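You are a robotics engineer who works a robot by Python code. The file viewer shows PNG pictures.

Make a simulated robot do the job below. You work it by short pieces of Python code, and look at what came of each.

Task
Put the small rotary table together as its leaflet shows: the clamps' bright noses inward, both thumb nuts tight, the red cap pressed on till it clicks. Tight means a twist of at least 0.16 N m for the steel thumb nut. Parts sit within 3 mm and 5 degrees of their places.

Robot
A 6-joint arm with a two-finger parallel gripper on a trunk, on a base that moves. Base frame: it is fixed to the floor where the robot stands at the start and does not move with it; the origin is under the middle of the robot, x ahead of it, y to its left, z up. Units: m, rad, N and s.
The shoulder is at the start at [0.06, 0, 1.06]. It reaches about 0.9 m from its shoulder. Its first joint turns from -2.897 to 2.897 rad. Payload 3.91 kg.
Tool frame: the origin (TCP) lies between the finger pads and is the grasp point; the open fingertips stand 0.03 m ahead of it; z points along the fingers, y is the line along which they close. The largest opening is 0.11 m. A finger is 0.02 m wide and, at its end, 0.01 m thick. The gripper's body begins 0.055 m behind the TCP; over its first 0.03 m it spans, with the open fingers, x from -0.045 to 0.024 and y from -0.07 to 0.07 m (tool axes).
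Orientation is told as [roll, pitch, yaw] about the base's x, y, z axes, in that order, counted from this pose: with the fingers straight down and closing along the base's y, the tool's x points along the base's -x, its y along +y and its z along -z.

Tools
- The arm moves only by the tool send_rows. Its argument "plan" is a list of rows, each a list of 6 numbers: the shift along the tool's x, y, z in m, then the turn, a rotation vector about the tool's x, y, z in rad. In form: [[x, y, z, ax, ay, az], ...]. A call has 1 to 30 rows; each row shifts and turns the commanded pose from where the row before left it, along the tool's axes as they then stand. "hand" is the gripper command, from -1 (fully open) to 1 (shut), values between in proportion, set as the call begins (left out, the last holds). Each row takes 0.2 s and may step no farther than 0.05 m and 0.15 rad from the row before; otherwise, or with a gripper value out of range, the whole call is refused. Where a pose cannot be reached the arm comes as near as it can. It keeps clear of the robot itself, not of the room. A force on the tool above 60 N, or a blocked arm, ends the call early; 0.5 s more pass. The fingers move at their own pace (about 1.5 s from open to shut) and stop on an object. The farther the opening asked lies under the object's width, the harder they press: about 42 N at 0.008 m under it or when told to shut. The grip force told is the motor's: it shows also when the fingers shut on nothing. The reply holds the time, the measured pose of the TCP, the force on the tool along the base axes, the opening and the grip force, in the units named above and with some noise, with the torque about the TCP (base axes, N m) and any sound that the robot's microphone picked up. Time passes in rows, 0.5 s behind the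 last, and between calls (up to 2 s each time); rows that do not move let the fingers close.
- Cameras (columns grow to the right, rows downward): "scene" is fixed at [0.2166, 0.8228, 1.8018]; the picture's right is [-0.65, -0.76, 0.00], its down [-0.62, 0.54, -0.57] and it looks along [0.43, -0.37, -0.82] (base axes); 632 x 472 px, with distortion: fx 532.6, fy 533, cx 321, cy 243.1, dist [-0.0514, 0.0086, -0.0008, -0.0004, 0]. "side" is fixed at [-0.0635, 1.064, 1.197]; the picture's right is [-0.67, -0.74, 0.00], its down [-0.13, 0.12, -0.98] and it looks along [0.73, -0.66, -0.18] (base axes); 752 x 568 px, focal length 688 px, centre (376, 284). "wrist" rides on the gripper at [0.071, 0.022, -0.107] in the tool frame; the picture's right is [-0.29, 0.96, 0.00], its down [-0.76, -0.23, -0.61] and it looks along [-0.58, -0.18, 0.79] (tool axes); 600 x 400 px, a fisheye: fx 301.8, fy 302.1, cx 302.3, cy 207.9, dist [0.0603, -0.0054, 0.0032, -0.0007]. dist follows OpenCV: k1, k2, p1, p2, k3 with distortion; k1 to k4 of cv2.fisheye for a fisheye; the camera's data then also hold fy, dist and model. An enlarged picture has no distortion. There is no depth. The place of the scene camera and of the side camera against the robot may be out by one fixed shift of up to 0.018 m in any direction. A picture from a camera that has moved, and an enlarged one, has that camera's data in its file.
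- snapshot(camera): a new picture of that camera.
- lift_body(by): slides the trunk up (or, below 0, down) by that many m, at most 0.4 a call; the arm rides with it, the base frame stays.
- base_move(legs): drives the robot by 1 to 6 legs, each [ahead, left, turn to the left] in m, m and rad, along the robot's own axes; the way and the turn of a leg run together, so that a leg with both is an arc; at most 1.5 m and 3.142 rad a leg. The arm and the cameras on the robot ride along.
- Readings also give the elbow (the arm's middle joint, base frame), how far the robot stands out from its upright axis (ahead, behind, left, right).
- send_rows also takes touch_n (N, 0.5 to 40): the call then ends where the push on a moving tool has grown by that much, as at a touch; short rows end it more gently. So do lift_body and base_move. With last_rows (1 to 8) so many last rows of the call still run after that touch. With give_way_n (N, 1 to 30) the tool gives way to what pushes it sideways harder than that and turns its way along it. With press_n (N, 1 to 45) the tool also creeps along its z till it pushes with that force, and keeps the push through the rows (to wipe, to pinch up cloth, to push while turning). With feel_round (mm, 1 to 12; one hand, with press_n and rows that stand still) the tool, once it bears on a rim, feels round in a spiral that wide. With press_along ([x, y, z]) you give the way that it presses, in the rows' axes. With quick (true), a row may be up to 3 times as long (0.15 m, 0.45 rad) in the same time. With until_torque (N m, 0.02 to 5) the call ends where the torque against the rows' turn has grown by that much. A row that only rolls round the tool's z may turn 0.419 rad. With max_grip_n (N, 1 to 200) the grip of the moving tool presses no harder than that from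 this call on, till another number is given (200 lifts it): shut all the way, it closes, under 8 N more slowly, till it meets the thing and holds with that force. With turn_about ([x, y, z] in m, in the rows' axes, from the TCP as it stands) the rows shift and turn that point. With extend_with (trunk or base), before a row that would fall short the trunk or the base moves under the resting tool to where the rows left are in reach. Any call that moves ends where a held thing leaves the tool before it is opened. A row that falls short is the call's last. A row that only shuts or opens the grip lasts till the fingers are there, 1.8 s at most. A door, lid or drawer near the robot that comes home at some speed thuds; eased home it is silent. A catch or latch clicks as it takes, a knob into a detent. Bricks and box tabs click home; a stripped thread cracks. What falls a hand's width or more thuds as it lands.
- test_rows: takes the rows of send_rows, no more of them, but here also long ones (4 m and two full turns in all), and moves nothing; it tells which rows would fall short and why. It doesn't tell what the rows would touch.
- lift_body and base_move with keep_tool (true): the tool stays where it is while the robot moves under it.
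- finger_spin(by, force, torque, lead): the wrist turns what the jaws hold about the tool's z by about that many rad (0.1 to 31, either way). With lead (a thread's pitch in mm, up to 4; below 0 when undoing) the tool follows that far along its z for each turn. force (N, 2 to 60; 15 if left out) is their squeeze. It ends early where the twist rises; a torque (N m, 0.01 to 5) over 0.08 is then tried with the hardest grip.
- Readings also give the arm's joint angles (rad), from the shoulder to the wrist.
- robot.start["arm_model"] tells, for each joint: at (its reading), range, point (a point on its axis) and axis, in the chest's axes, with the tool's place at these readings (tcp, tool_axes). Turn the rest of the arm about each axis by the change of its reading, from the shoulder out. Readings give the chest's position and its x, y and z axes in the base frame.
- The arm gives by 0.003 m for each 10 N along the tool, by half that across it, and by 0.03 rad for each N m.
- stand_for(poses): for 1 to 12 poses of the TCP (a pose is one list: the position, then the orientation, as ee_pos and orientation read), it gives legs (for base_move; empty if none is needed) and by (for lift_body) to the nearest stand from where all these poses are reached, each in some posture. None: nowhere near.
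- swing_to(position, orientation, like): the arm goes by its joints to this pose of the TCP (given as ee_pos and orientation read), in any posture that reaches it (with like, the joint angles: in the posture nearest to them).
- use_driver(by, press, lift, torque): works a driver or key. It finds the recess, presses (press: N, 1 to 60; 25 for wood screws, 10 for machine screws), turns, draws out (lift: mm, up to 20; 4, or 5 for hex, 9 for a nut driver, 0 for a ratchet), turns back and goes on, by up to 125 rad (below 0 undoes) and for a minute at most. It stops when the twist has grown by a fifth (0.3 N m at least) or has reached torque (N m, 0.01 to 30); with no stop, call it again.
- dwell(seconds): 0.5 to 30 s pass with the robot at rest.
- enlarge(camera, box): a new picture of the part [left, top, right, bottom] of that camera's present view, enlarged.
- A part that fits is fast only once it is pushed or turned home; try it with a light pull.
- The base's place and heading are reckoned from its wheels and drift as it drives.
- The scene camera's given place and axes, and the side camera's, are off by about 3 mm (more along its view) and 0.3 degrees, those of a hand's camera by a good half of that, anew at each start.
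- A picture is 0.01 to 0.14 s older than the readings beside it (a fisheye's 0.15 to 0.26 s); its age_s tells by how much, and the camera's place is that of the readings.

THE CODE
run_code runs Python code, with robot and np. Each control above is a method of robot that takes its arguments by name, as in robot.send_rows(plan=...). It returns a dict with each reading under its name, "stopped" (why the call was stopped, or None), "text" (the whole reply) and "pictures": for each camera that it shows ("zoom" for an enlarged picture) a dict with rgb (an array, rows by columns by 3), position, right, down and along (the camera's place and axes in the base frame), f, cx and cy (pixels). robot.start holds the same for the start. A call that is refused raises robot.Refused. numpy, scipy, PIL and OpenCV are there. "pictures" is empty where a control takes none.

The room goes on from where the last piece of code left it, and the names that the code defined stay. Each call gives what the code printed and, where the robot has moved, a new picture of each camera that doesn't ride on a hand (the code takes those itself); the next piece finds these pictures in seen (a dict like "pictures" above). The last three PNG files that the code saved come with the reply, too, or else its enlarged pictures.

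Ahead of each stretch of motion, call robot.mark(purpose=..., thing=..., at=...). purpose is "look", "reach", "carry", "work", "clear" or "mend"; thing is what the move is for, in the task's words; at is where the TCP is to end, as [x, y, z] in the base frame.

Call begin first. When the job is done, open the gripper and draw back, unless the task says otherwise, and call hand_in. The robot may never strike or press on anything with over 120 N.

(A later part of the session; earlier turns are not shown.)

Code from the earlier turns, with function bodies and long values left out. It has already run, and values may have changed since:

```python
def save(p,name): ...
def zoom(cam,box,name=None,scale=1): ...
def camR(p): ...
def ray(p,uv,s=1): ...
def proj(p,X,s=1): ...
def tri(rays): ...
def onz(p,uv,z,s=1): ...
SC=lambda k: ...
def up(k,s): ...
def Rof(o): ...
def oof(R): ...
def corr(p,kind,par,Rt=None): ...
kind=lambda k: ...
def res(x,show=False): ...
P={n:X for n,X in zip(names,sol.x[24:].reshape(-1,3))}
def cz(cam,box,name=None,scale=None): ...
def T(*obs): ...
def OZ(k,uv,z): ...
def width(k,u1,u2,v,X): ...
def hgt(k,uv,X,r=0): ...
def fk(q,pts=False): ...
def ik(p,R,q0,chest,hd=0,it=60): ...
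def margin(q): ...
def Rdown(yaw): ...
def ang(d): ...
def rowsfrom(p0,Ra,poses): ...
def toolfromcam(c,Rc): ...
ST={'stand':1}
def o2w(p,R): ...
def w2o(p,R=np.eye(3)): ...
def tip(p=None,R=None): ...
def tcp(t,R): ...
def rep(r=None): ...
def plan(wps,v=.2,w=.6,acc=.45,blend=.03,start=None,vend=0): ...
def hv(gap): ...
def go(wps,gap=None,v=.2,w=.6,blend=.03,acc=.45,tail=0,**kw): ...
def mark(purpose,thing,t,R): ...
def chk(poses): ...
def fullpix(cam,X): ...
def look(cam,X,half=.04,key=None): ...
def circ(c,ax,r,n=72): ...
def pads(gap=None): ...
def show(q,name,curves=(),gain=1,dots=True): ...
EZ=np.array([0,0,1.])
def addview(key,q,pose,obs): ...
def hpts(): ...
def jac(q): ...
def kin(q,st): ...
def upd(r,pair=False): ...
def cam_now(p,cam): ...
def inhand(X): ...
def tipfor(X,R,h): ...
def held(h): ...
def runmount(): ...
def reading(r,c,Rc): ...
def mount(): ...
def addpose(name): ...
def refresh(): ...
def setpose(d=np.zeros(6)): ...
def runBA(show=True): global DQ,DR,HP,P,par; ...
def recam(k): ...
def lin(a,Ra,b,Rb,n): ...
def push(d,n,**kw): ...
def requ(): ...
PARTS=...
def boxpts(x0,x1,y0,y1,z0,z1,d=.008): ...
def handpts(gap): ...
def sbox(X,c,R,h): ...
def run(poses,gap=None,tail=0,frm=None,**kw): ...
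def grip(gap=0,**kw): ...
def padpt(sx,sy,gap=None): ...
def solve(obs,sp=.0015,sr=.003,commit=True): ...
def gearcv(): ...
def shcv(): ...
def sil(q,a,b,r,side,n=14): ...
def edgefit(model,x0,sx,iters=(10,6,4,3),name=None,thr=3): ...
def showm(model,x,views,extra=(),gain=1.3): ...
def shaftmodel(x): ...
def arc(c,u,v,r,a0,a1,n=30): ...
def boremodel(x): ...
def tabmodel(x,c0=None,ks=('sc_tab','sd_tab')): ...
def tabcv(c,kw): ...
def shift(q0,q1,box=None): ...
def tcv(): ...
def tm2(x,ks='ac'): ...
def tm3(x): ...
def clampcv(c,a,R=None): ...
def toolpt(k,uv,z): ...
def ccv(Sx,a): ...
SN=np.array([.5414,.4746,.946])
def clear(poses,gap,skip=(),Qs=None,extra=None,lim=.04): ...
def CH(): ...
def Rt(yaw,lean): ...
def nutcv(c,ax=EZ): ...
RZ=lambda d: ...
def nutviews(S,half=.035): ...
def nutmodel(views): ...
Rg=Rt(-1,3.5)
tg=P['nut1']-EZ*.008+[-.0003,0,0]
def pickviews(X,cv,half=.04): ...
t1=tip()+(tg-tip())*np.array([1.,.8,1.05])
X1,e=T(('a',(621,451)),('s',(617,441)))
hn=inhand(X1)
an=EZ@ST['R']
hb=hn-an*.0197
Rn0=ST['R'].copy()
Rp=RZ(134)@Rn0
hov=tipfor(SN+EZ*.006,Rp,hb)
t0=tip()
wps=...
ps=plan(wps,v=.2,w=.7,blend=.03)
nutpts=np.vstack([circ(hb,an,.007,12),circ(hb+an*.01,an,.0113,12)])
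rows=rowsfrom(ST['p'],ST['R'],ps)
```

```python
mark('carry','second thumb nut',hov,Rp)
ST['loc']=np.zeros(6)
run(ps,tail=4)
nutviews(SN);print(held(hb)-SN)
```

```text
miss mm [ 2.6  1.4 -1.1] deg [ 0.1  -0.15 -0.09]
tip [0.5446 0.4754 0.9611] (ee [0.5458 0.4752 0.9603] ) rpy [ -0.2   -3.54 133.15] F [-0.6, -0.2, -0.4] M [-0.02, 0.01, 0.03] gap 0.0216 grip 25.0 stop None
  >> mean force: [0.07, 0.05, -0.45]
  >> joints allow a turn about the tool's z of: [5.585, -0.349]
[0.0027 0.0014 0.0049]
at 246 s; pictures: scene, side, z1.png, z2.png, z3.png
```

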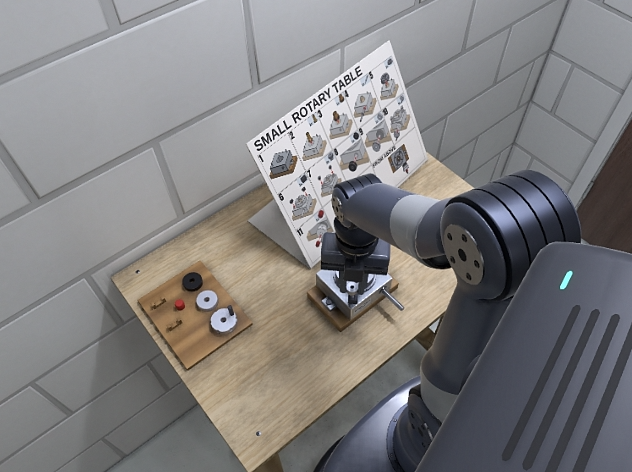

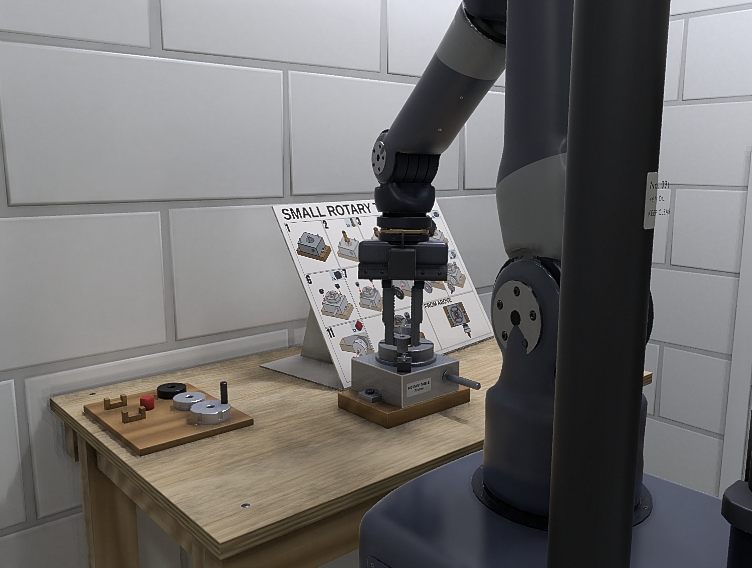

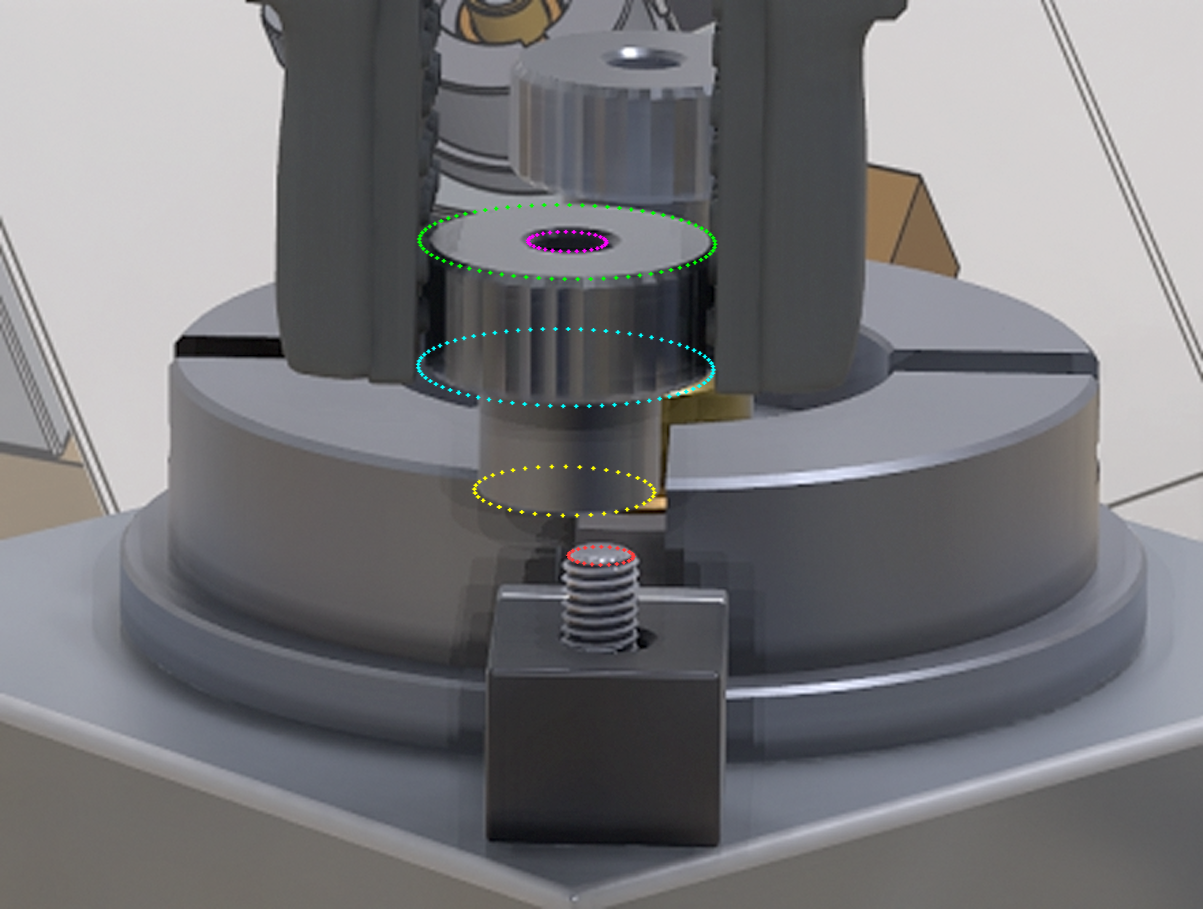

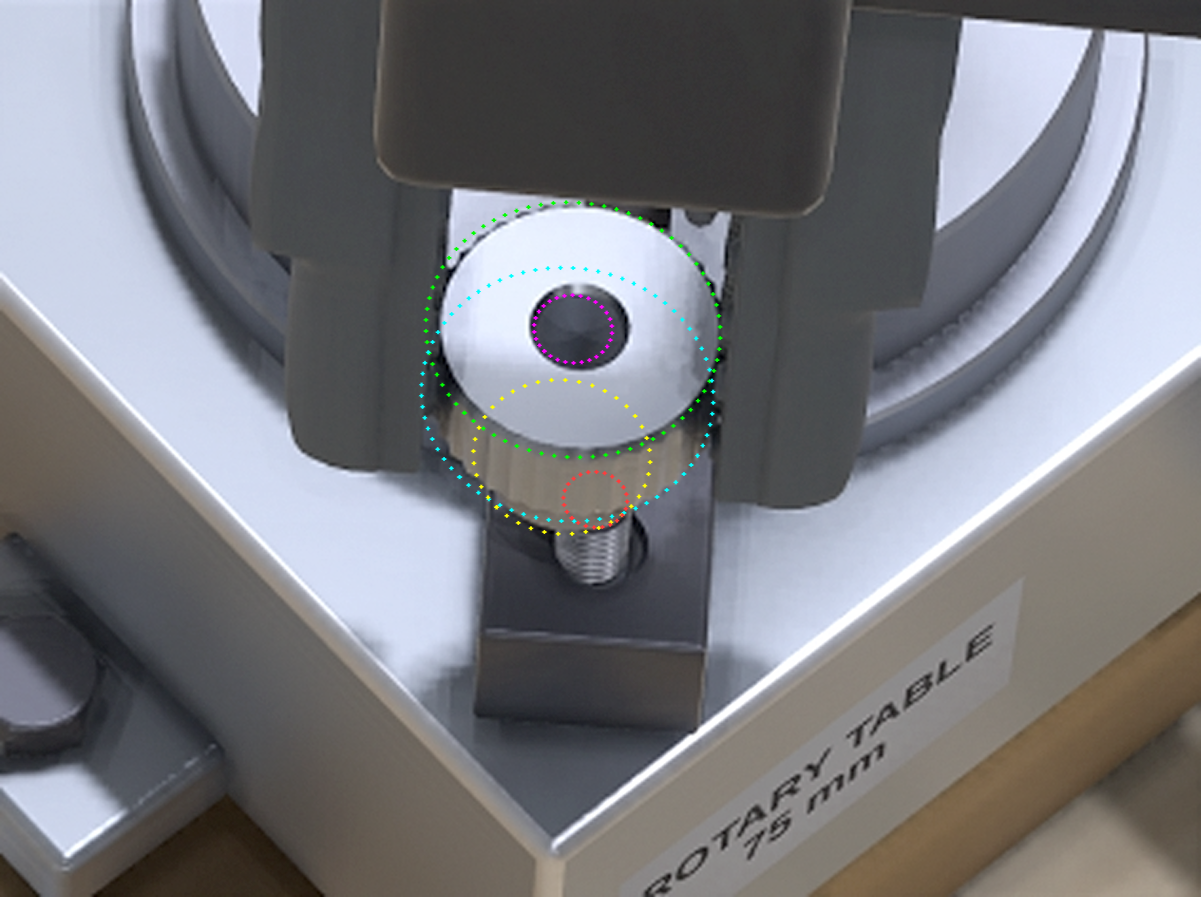

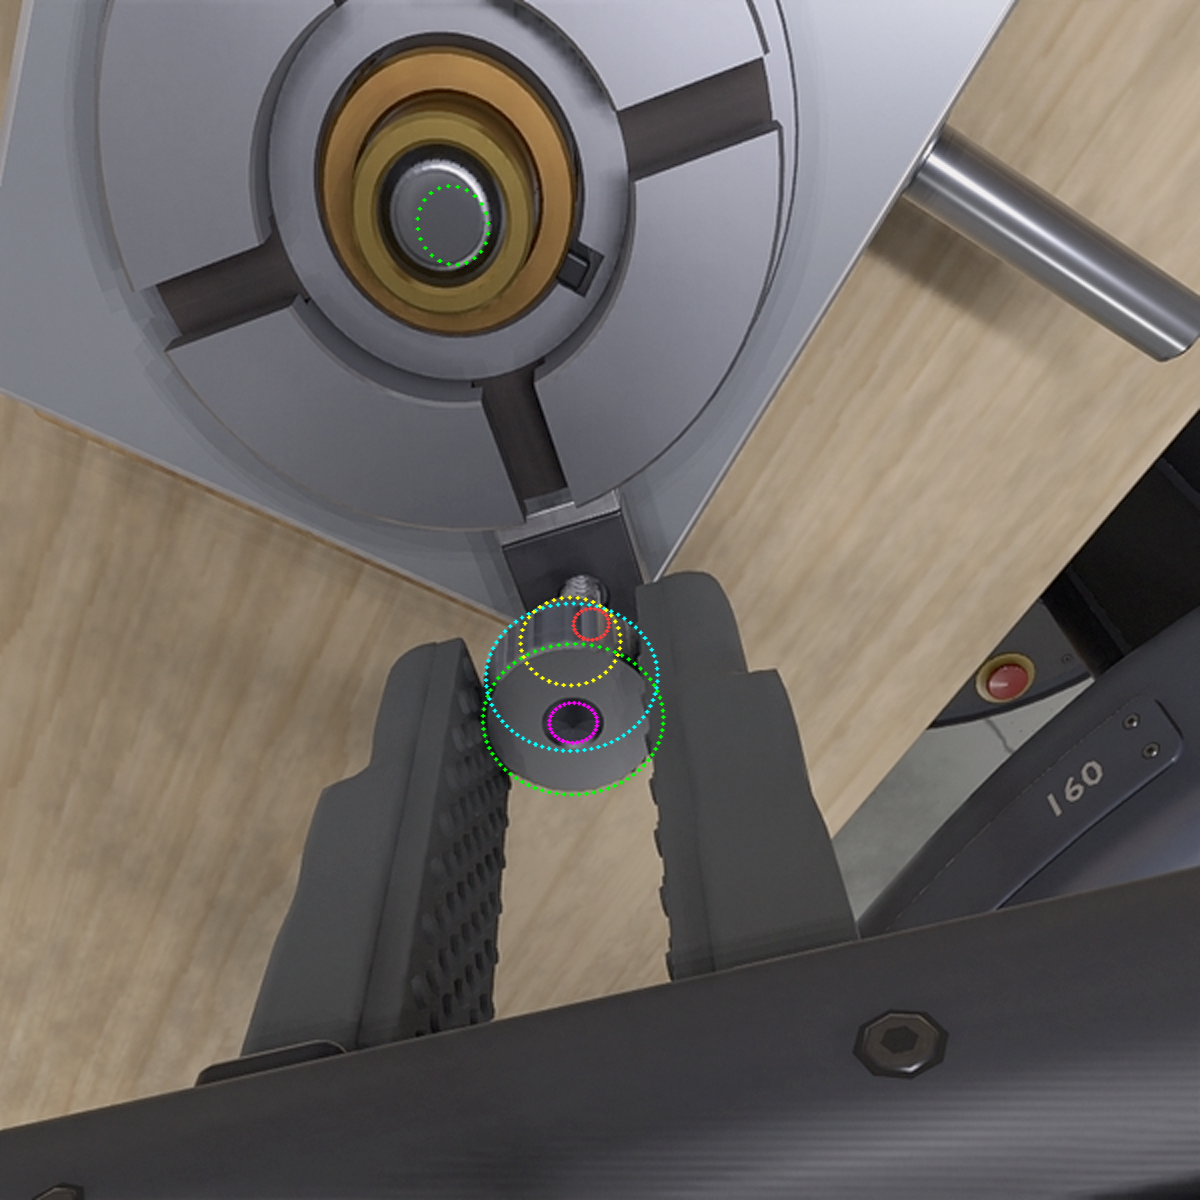

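```python
X,e=T(('a',(572,241)),('s',(579.5,327)));print(X,e)
solve([('a','H',hn,(572,241),1),('s','H',hn,(579.5,327),1)])
off=held(hb)-(SN+[-.0002,.0002,0]);print(off*1e3)
t=tip();R=ST['R'];c=np.r_[-off[:2]*.9,0]
ps=lin(t,R,t+c+[0,0,-.0025],R,2)+lin(t+c+[0,0,-.0025],R,t+c+[0,0,-.009],R,6)
run(ps,touch_n=3)
nutviews(SN);print((held(hb)-SN)*1e3)
```

```text
[0.5438 0.4755 0.9705] [0.06 0.06]
d mm/mrad [-0.2 -0.5 -0.  -0.   0.   0. ] res [ 0.8 -0.  -0.8 -0. ] sd [0.1 0.1 0.1 3.  3.  3. ]
tip [0.5444 0.4749 0.961 ] rpy [ -0.19  -3.54 133.15] loc [-0.2 -0.5 -0.  -0.7  1.   0.6]
[2.6567 0.7433 4.8218]
miss mm [-0.7  0.1  1.3] deg [ 0.12 -0.16  0.08]
tip [0.5414 0.4744 0.9533] (ee [0.5414 0.4748 0.9529] ) rpy [ -0.26  -3.53 133.18] F [1.4, 2.1, 0.4] M [0.05, -0.06, -0.01] gap 0.0216 grip 24.7 stop stopped in row 8: the force on the tool changed by as much as was asked; the commanded pose now lies on the row's line, as far along as the tool got
  >> joints allow a turn about the tool's z of: [5.585, -0.349]
  >> stopped in row 8: the force on the tool changed by as much as was asked; the commanded pose now lies on the row's line, as far along as the tool got
[-0.5699  0.3567 -2.8665]
at 248 s; pictures: scene, side, z1.png, z2.png, z3.png
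```

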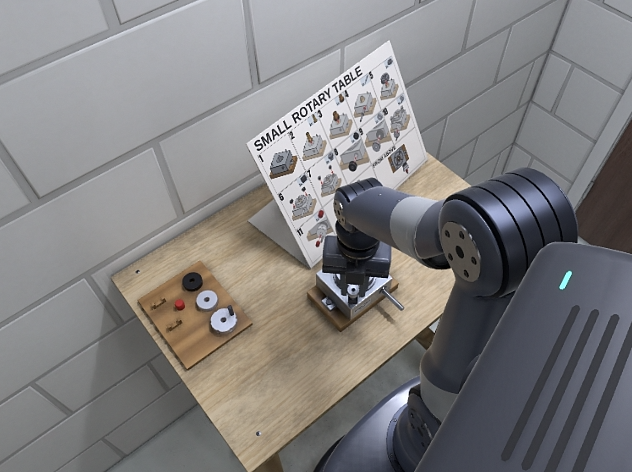

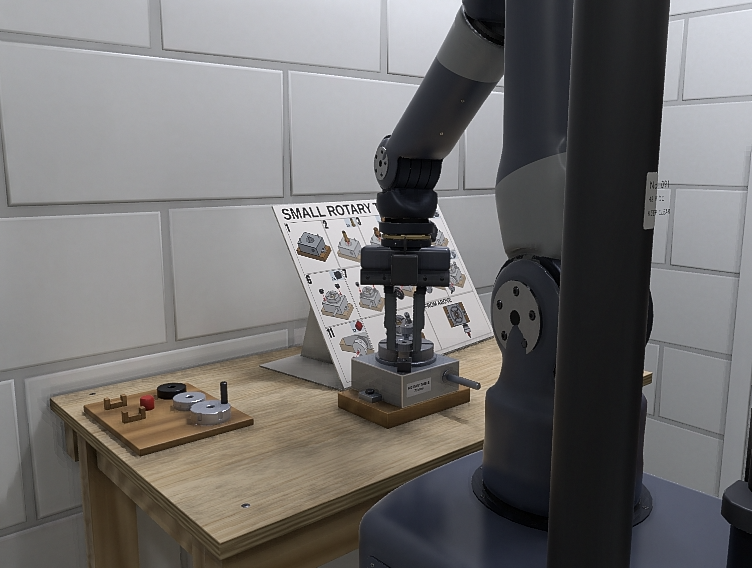

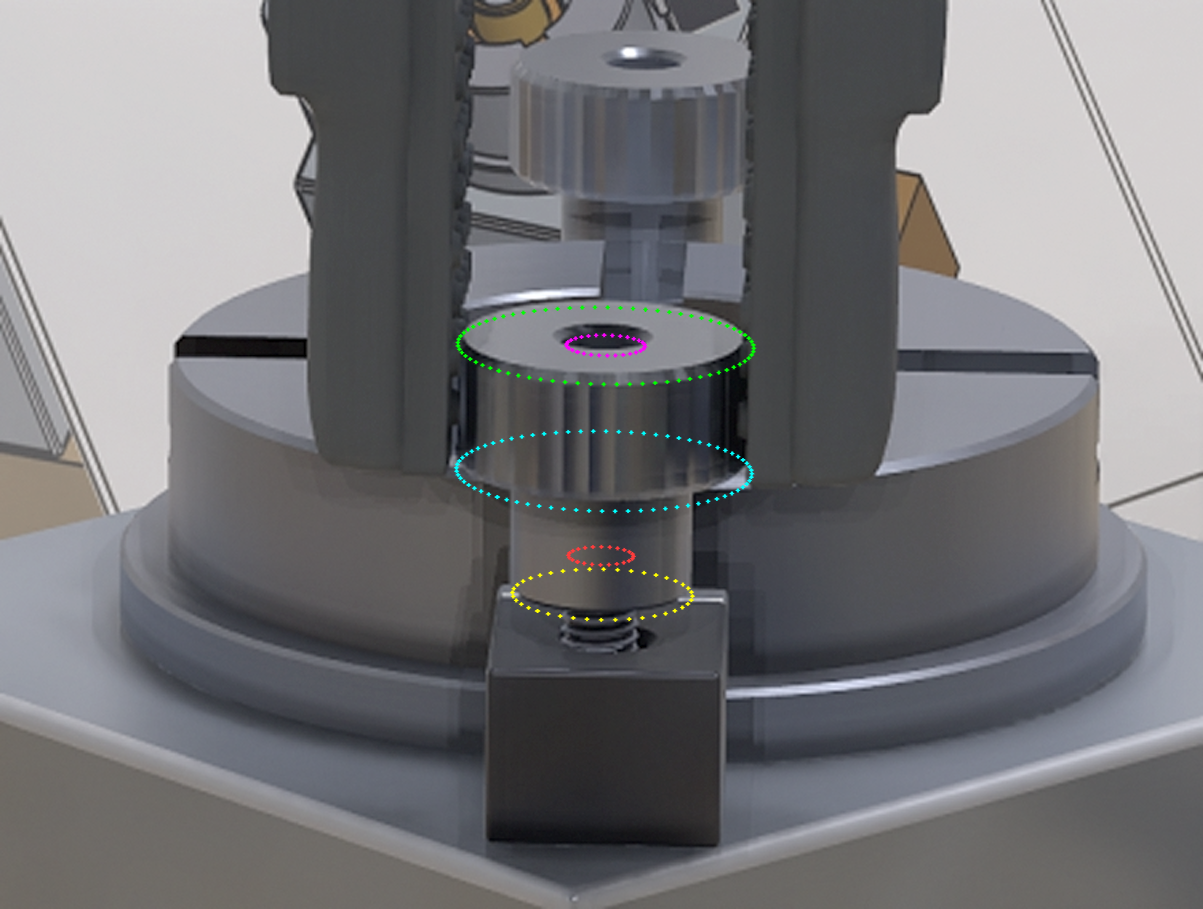

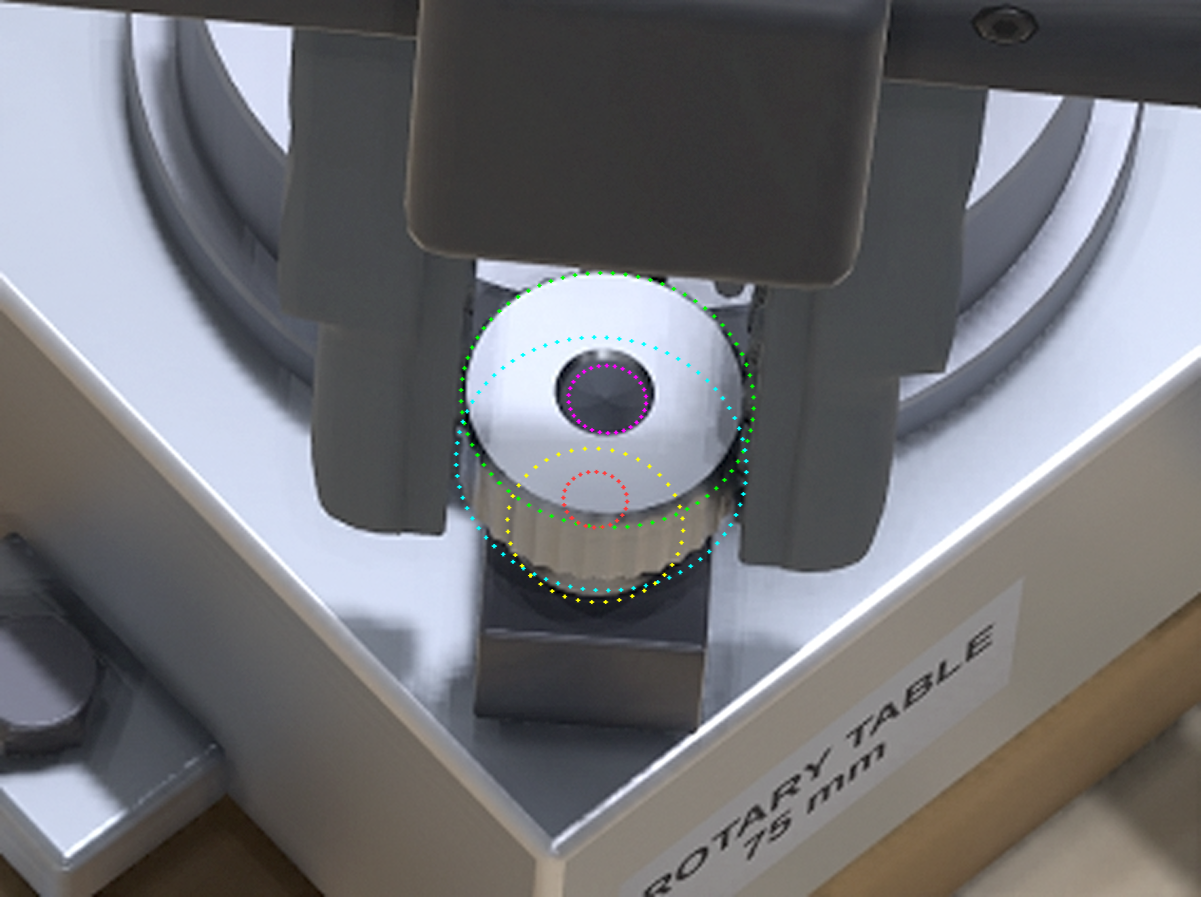

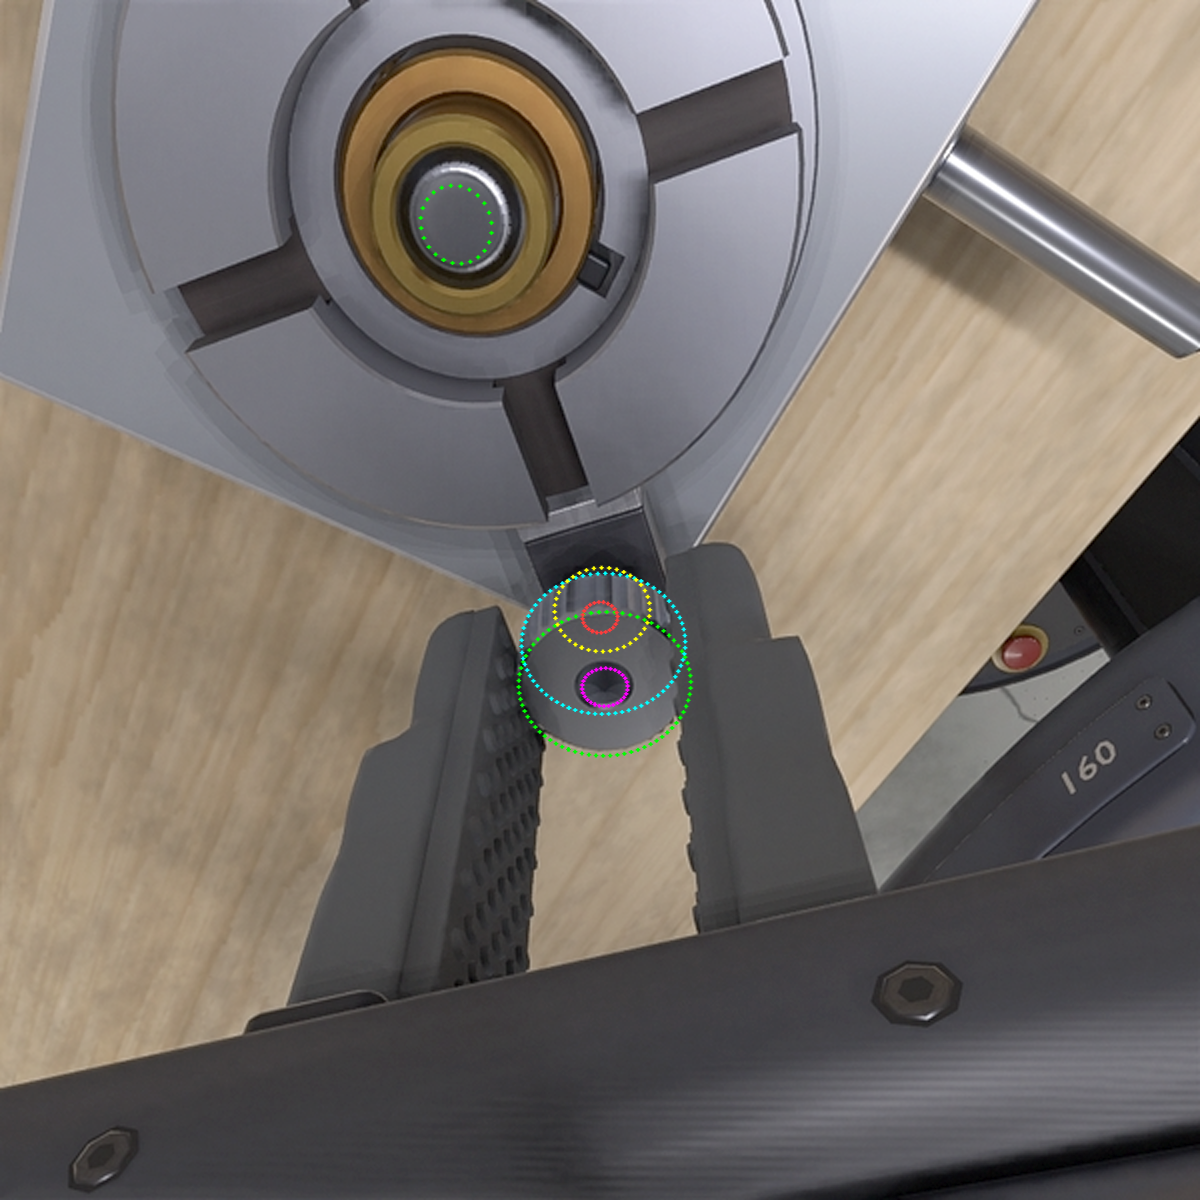

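```python
NN,e=T(('a',(603,337)),('s',(605,392)));print(NN,e,(NN-SN)*1e3)
solve([('a','H',hn,(603,337),1),('s','H',hn,(605,392),1)])
t=tip();tt=np.array([NN[0],NN[1],t[2]]);print(tt-t)
mark('work','second thumb nut',tt-[0,0,.004],Rdown(67))
run(lin(t,ST['R'],tt,Rdown(67),8),tail=2,press_n=3,max_grip_n=12)
nutviews(SN);print(inhand(NN))
```

```text
[0.5411 0.4749 0.9634] [0. 0.] [-0.2968  0.2537 17.379 ]
d mm/mrad [ 0.3 -0.1  0.5 -0.  -0.  -0. ] res [ 0.  0. -0.  0.] sd [0.1 0.1 0.1 3.  3.  3. ]
tip [0.5417 0.4743 0.9539] rpy [ -0.26  -3.53 133.18] loc [ 0.2 -0.4  0.5 -1.6  2.2 -0.6]
[-0.0006  0.0006  0.    ]
miss mm [-0.4 -0.9  0.4] deg [ 0.11 -0.   -0.34]
tip [0.5408 0.4743 0.9541] (ee [0.5408 0.4741 0.9543] ) rpy [ 0.02 -0.06 66.79] F [1.3, -2.6, 2.5] M [-0.04, -0.01, 0.03] gap 0.0214 grip 14.0 stop None
  >> mean force: [0.93, -2.62, 3.2]
  >> joints allow a turn about the tool's z of: [4.363, -1.571]
[-0.0006 -0.      0.0208]
at 250 s; pictures: scene, side, z1.png, z2.png, z3.png
```

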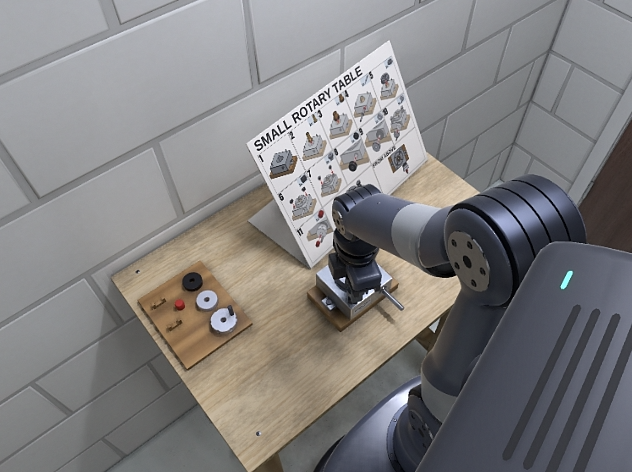

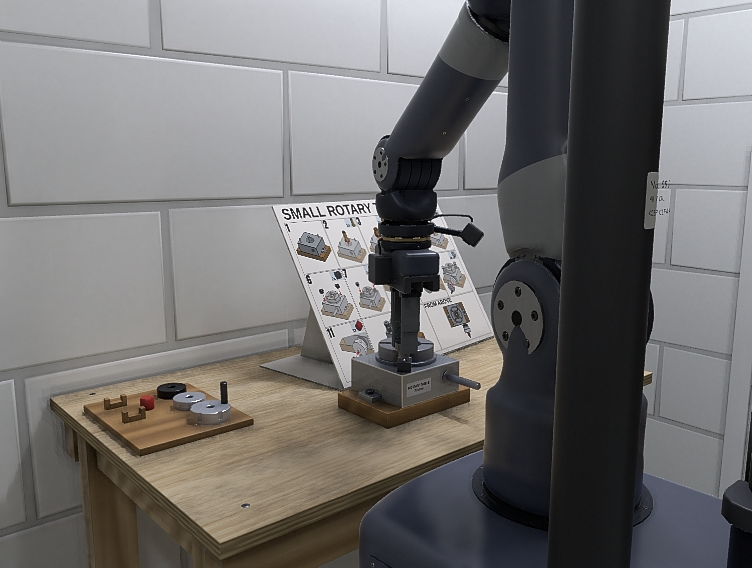

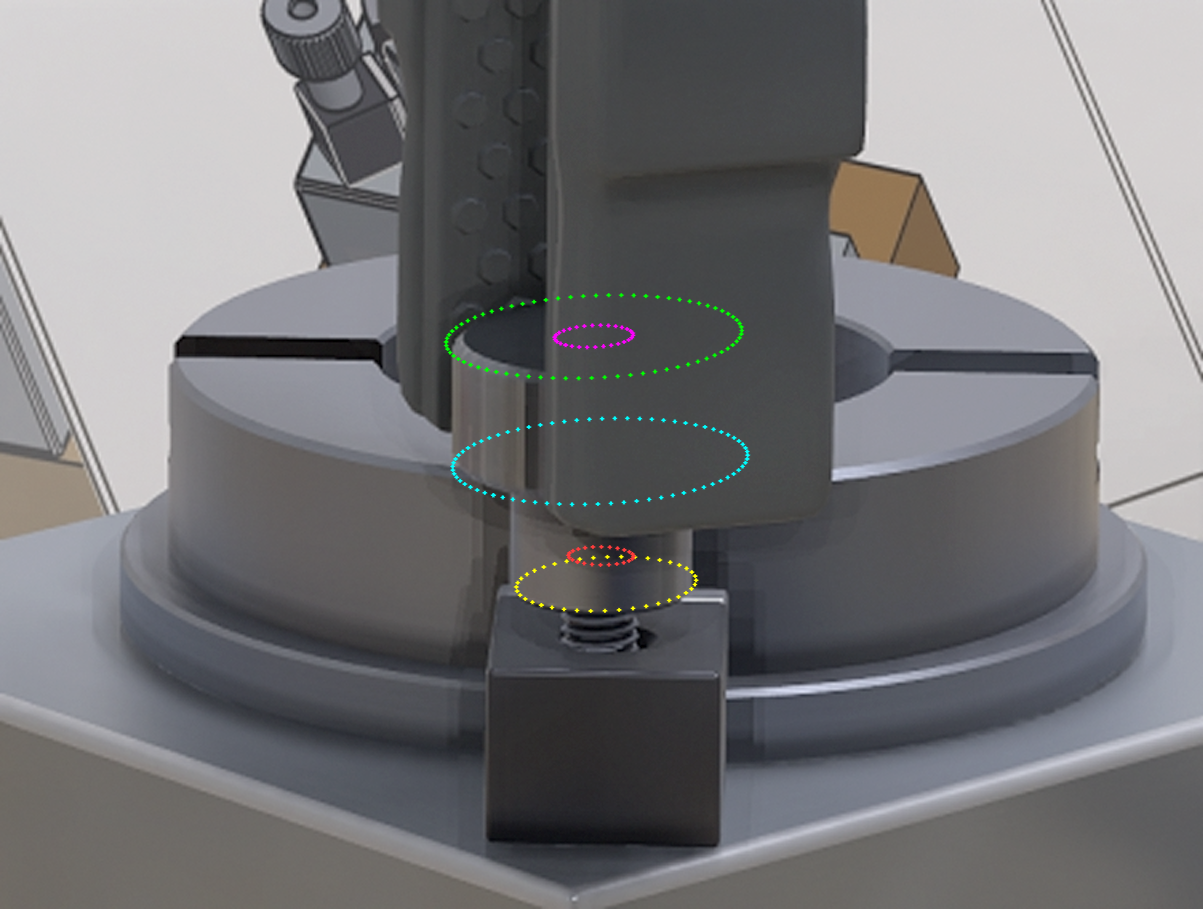

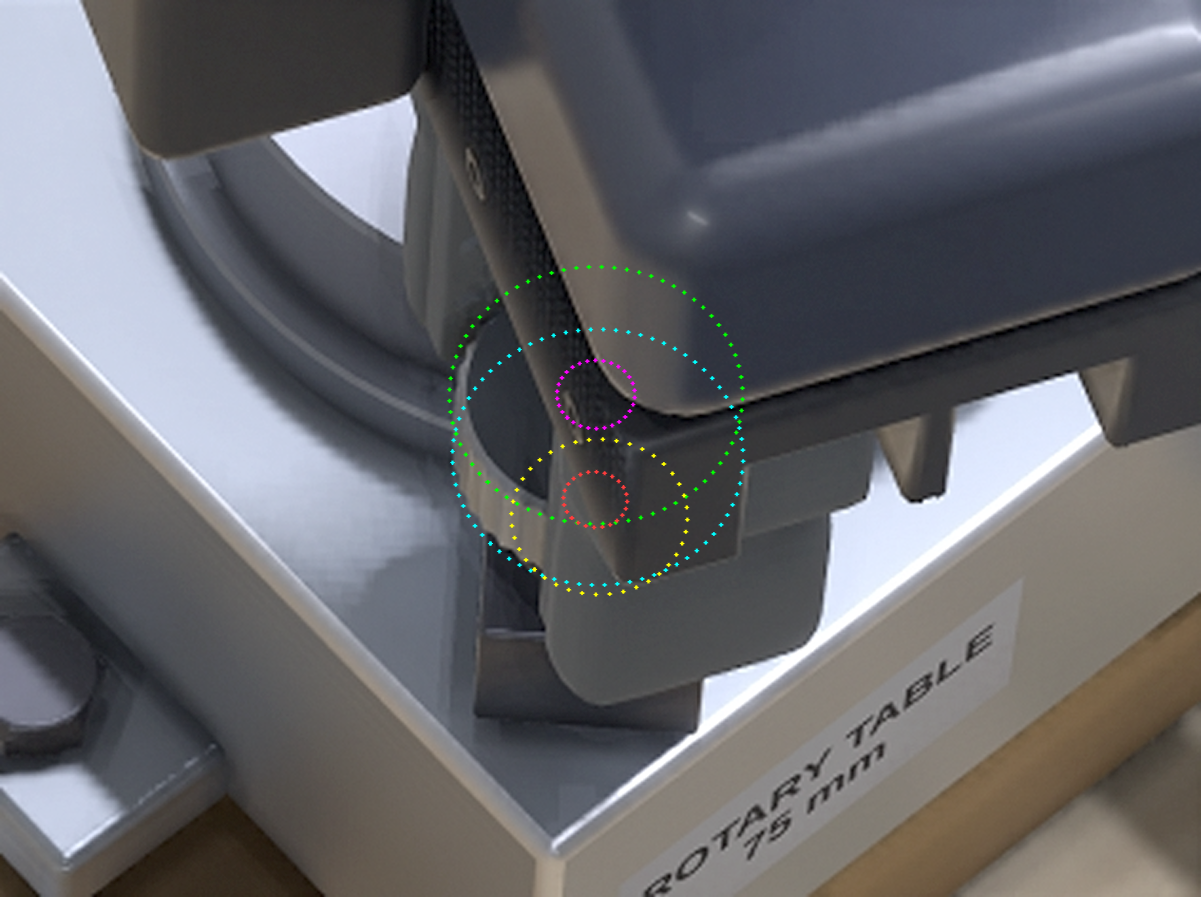

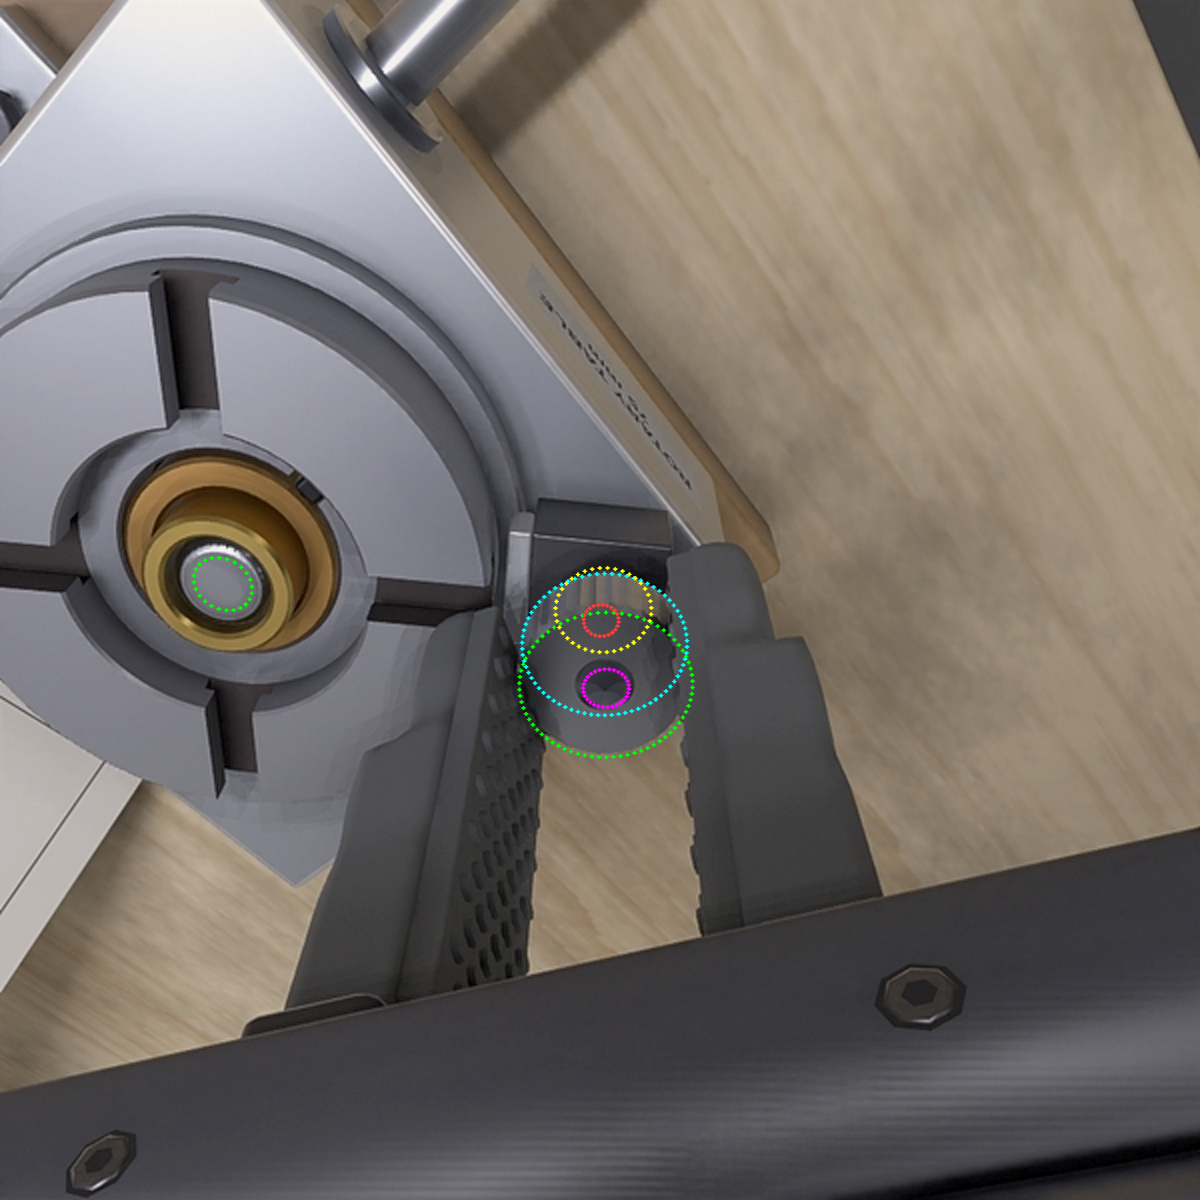

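```python
t=tip()
run(lin(t,ST['R'],t,RZ(-46)@ST['R'],2),max_grip_n=200)
r=robot.finger_spin(by=31,force=15,torque=.28,lead=1.0);upd(r);rep()
nutviews(SN)
```

```text
miss mm [ 0.1 -0.   0.2] deg [-0.15  0.18  0.27]
tip [0.5409 0.4742 0.9543] (ee [0.5404 0.4744 0.9542] ) rpy [-0.02  0.07 20.96] F [-1.2, -0.5, 4.0] M [0.04, 0.01, 0.03] gap 0.0211 grip 40.1 stop None
  >> joints allow a turn about the tool's z of: [3.491, -2.269]
tip [0.5411 0.4745 0.9503] (ee [0.5415 0.4743 0.9503] ) rpy [  -0.05   -0.26 -160.05] F [0.8, -0.6, 0.2] M [-0.01, -0.04, 0.03] gap 0.0337 grip 0.1 stop None
  >> mean force: [0.15, 0.03, 0.06]
  >> fingers rolled: 21.991
  >> strokes: 8
at 318 s; pictures: scene, side, z1.png, z2.png, z3.png
```

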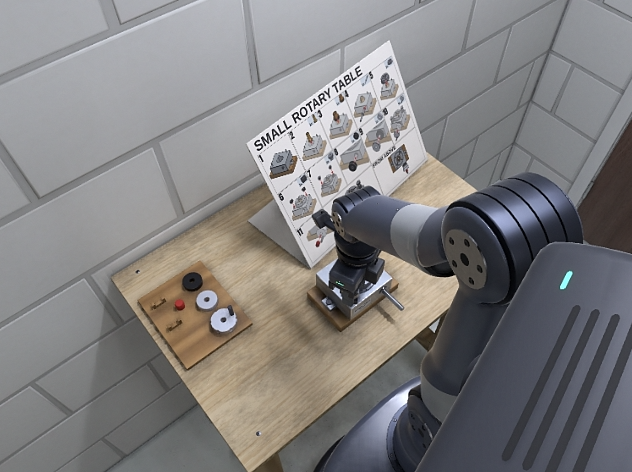

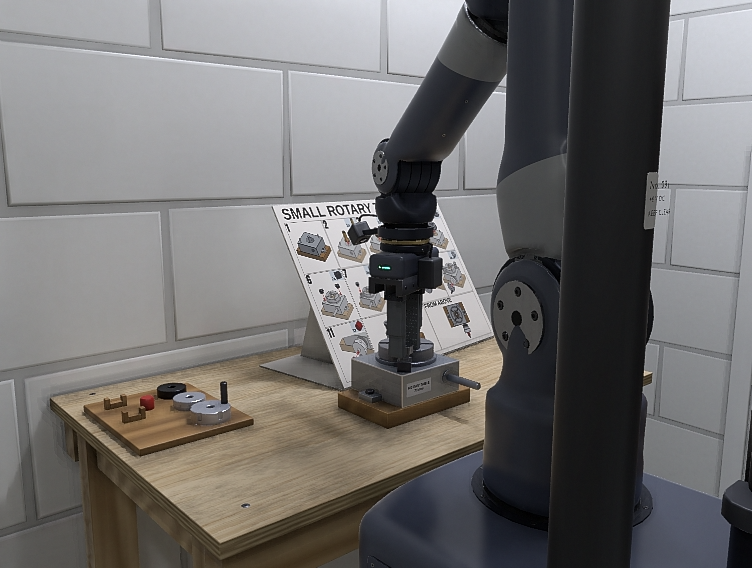

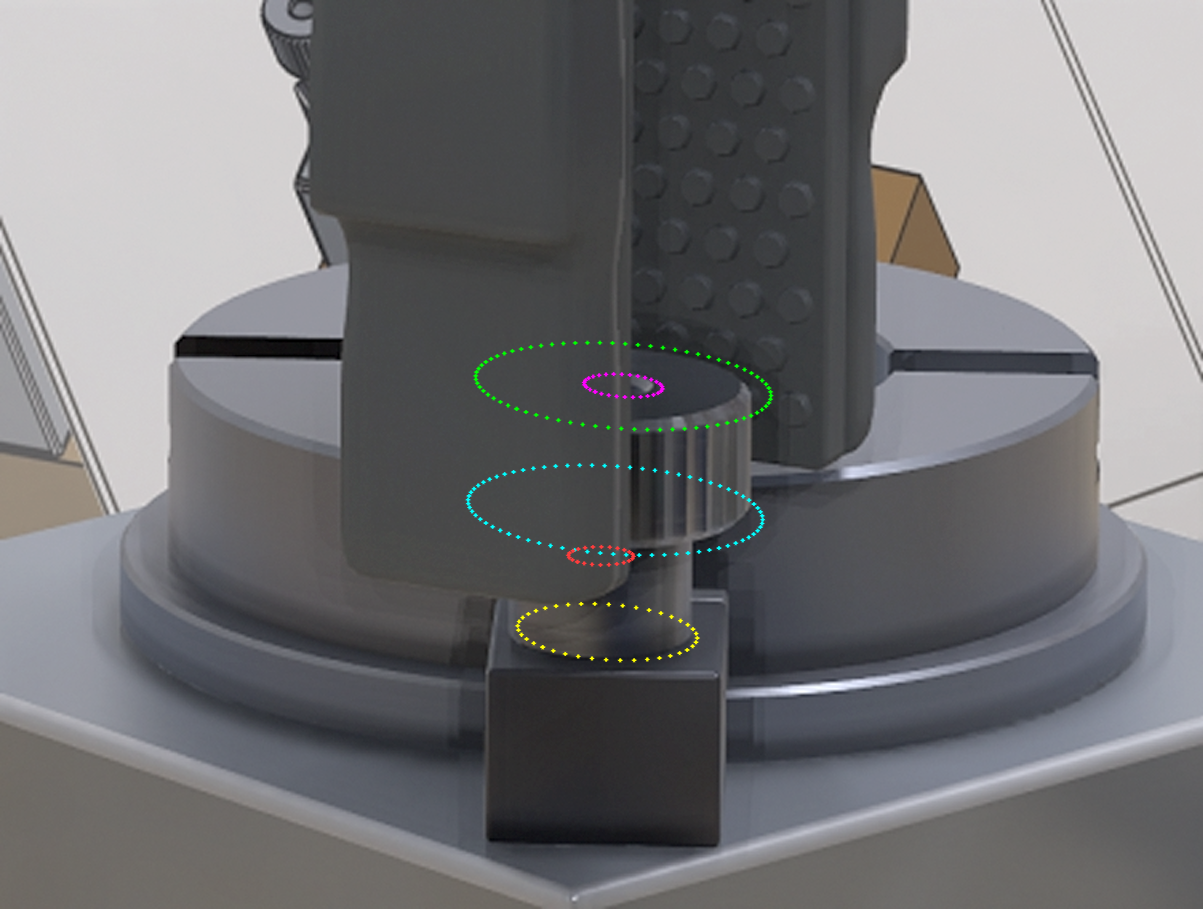

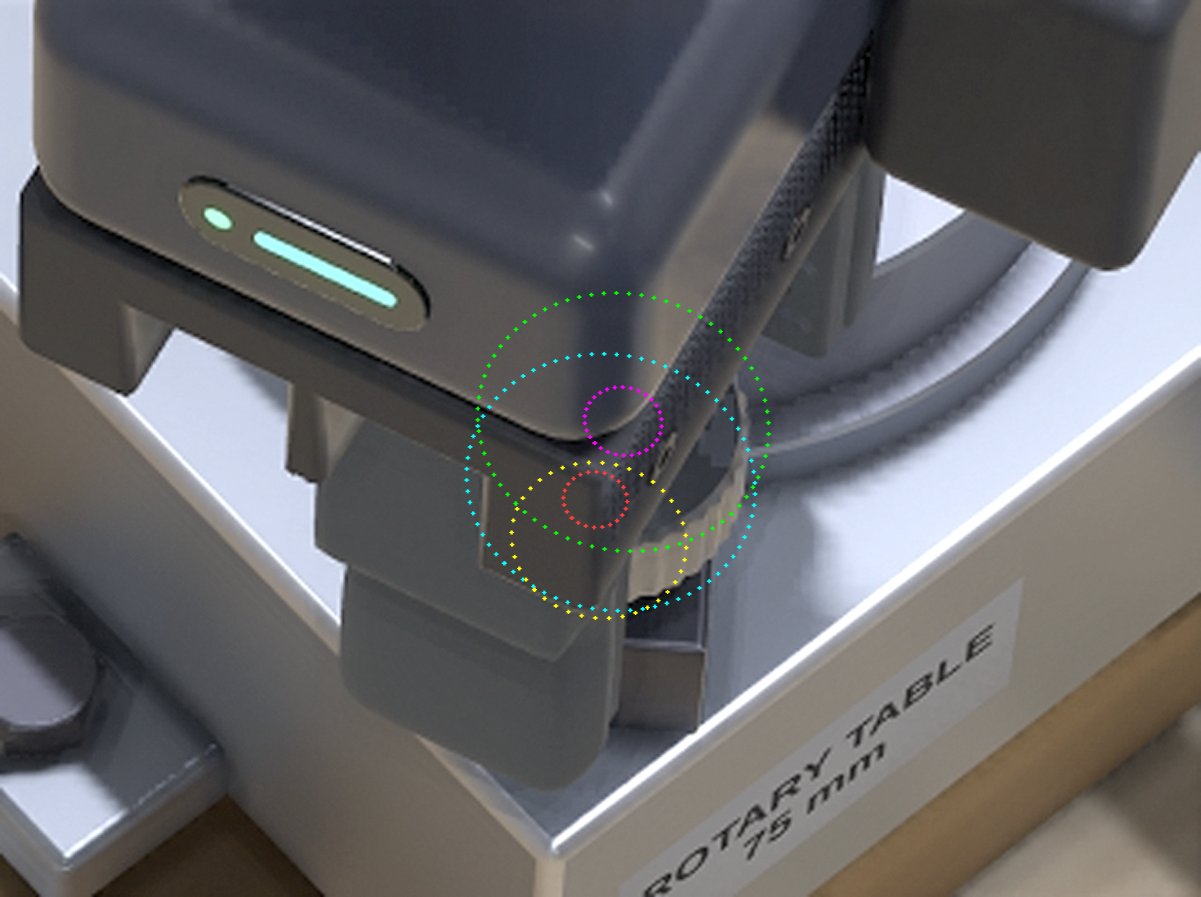

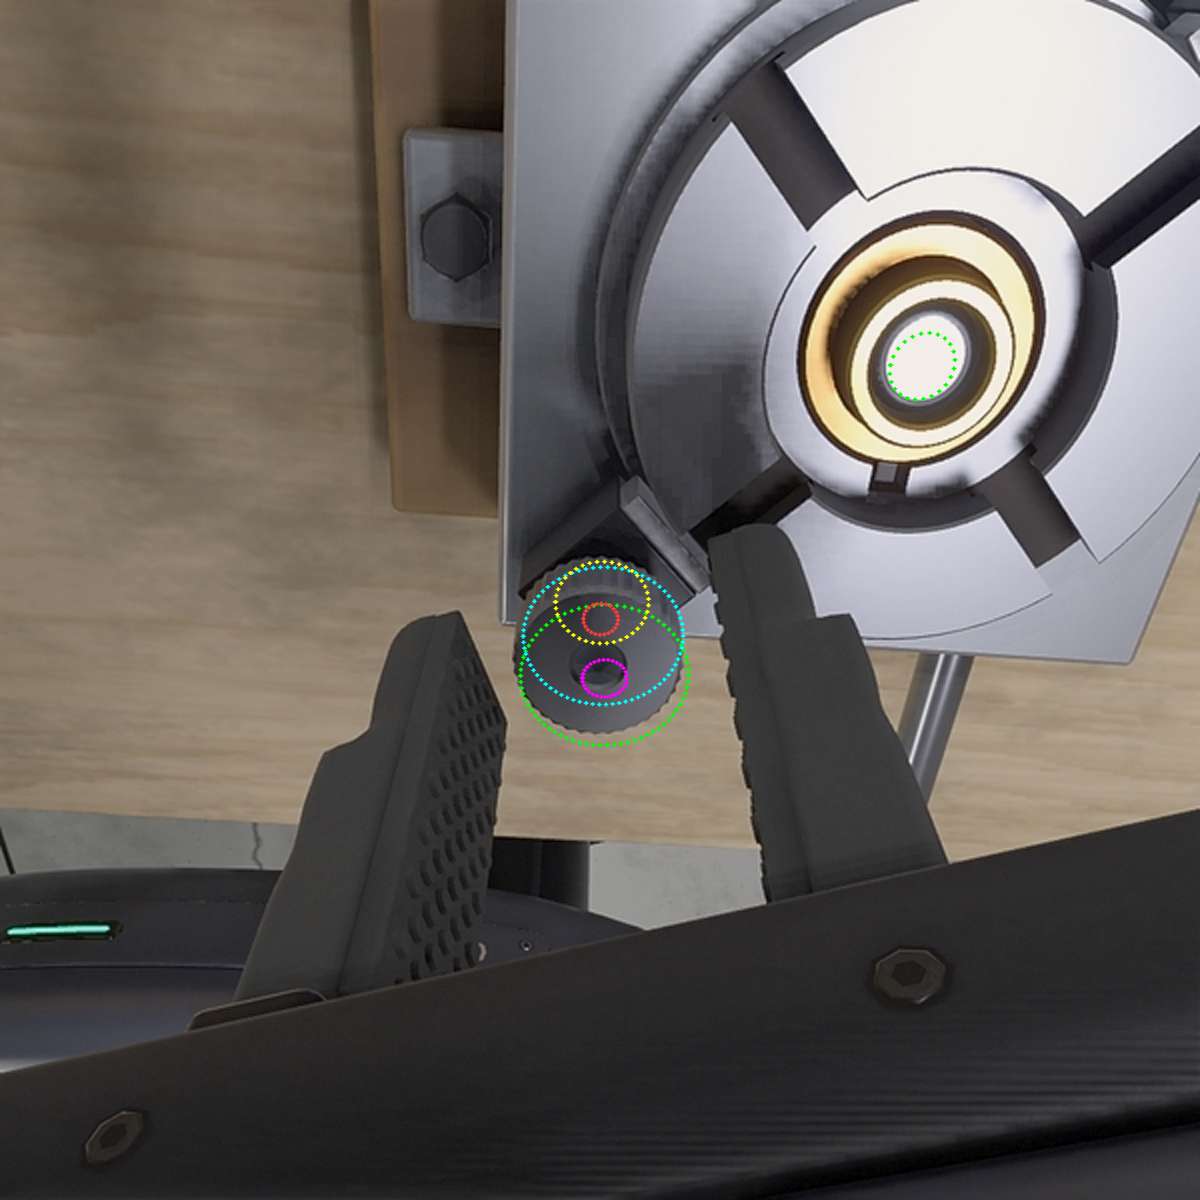

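```python
r=robot.finger_spin(by=10,force=15,torque=.28,lead=1.0);upd(r);rep()
nutviews(SN)
```

```text
tip [0.5418 0.474  0.9489] (ee [0.5415 0.4733 0.9487] ) rpy [ -0.29  -0.42 -13.2 ] F [-0.6, -0.6, 0.0] M [0.0, -0.02, 0.01] gap 0.034 grip 0.0 stop the twist at the wrist rose to the torque asked for
  >> mean force: [0.11, -0.13, 0.02]
  >> fingers rolled: 3.665
  >> strokes: 5
  >> stopped: the twist at the wrist rose to the torque asked for
at 355 s; pictures: scene, side, z1.png, z2.png, z3.png
```

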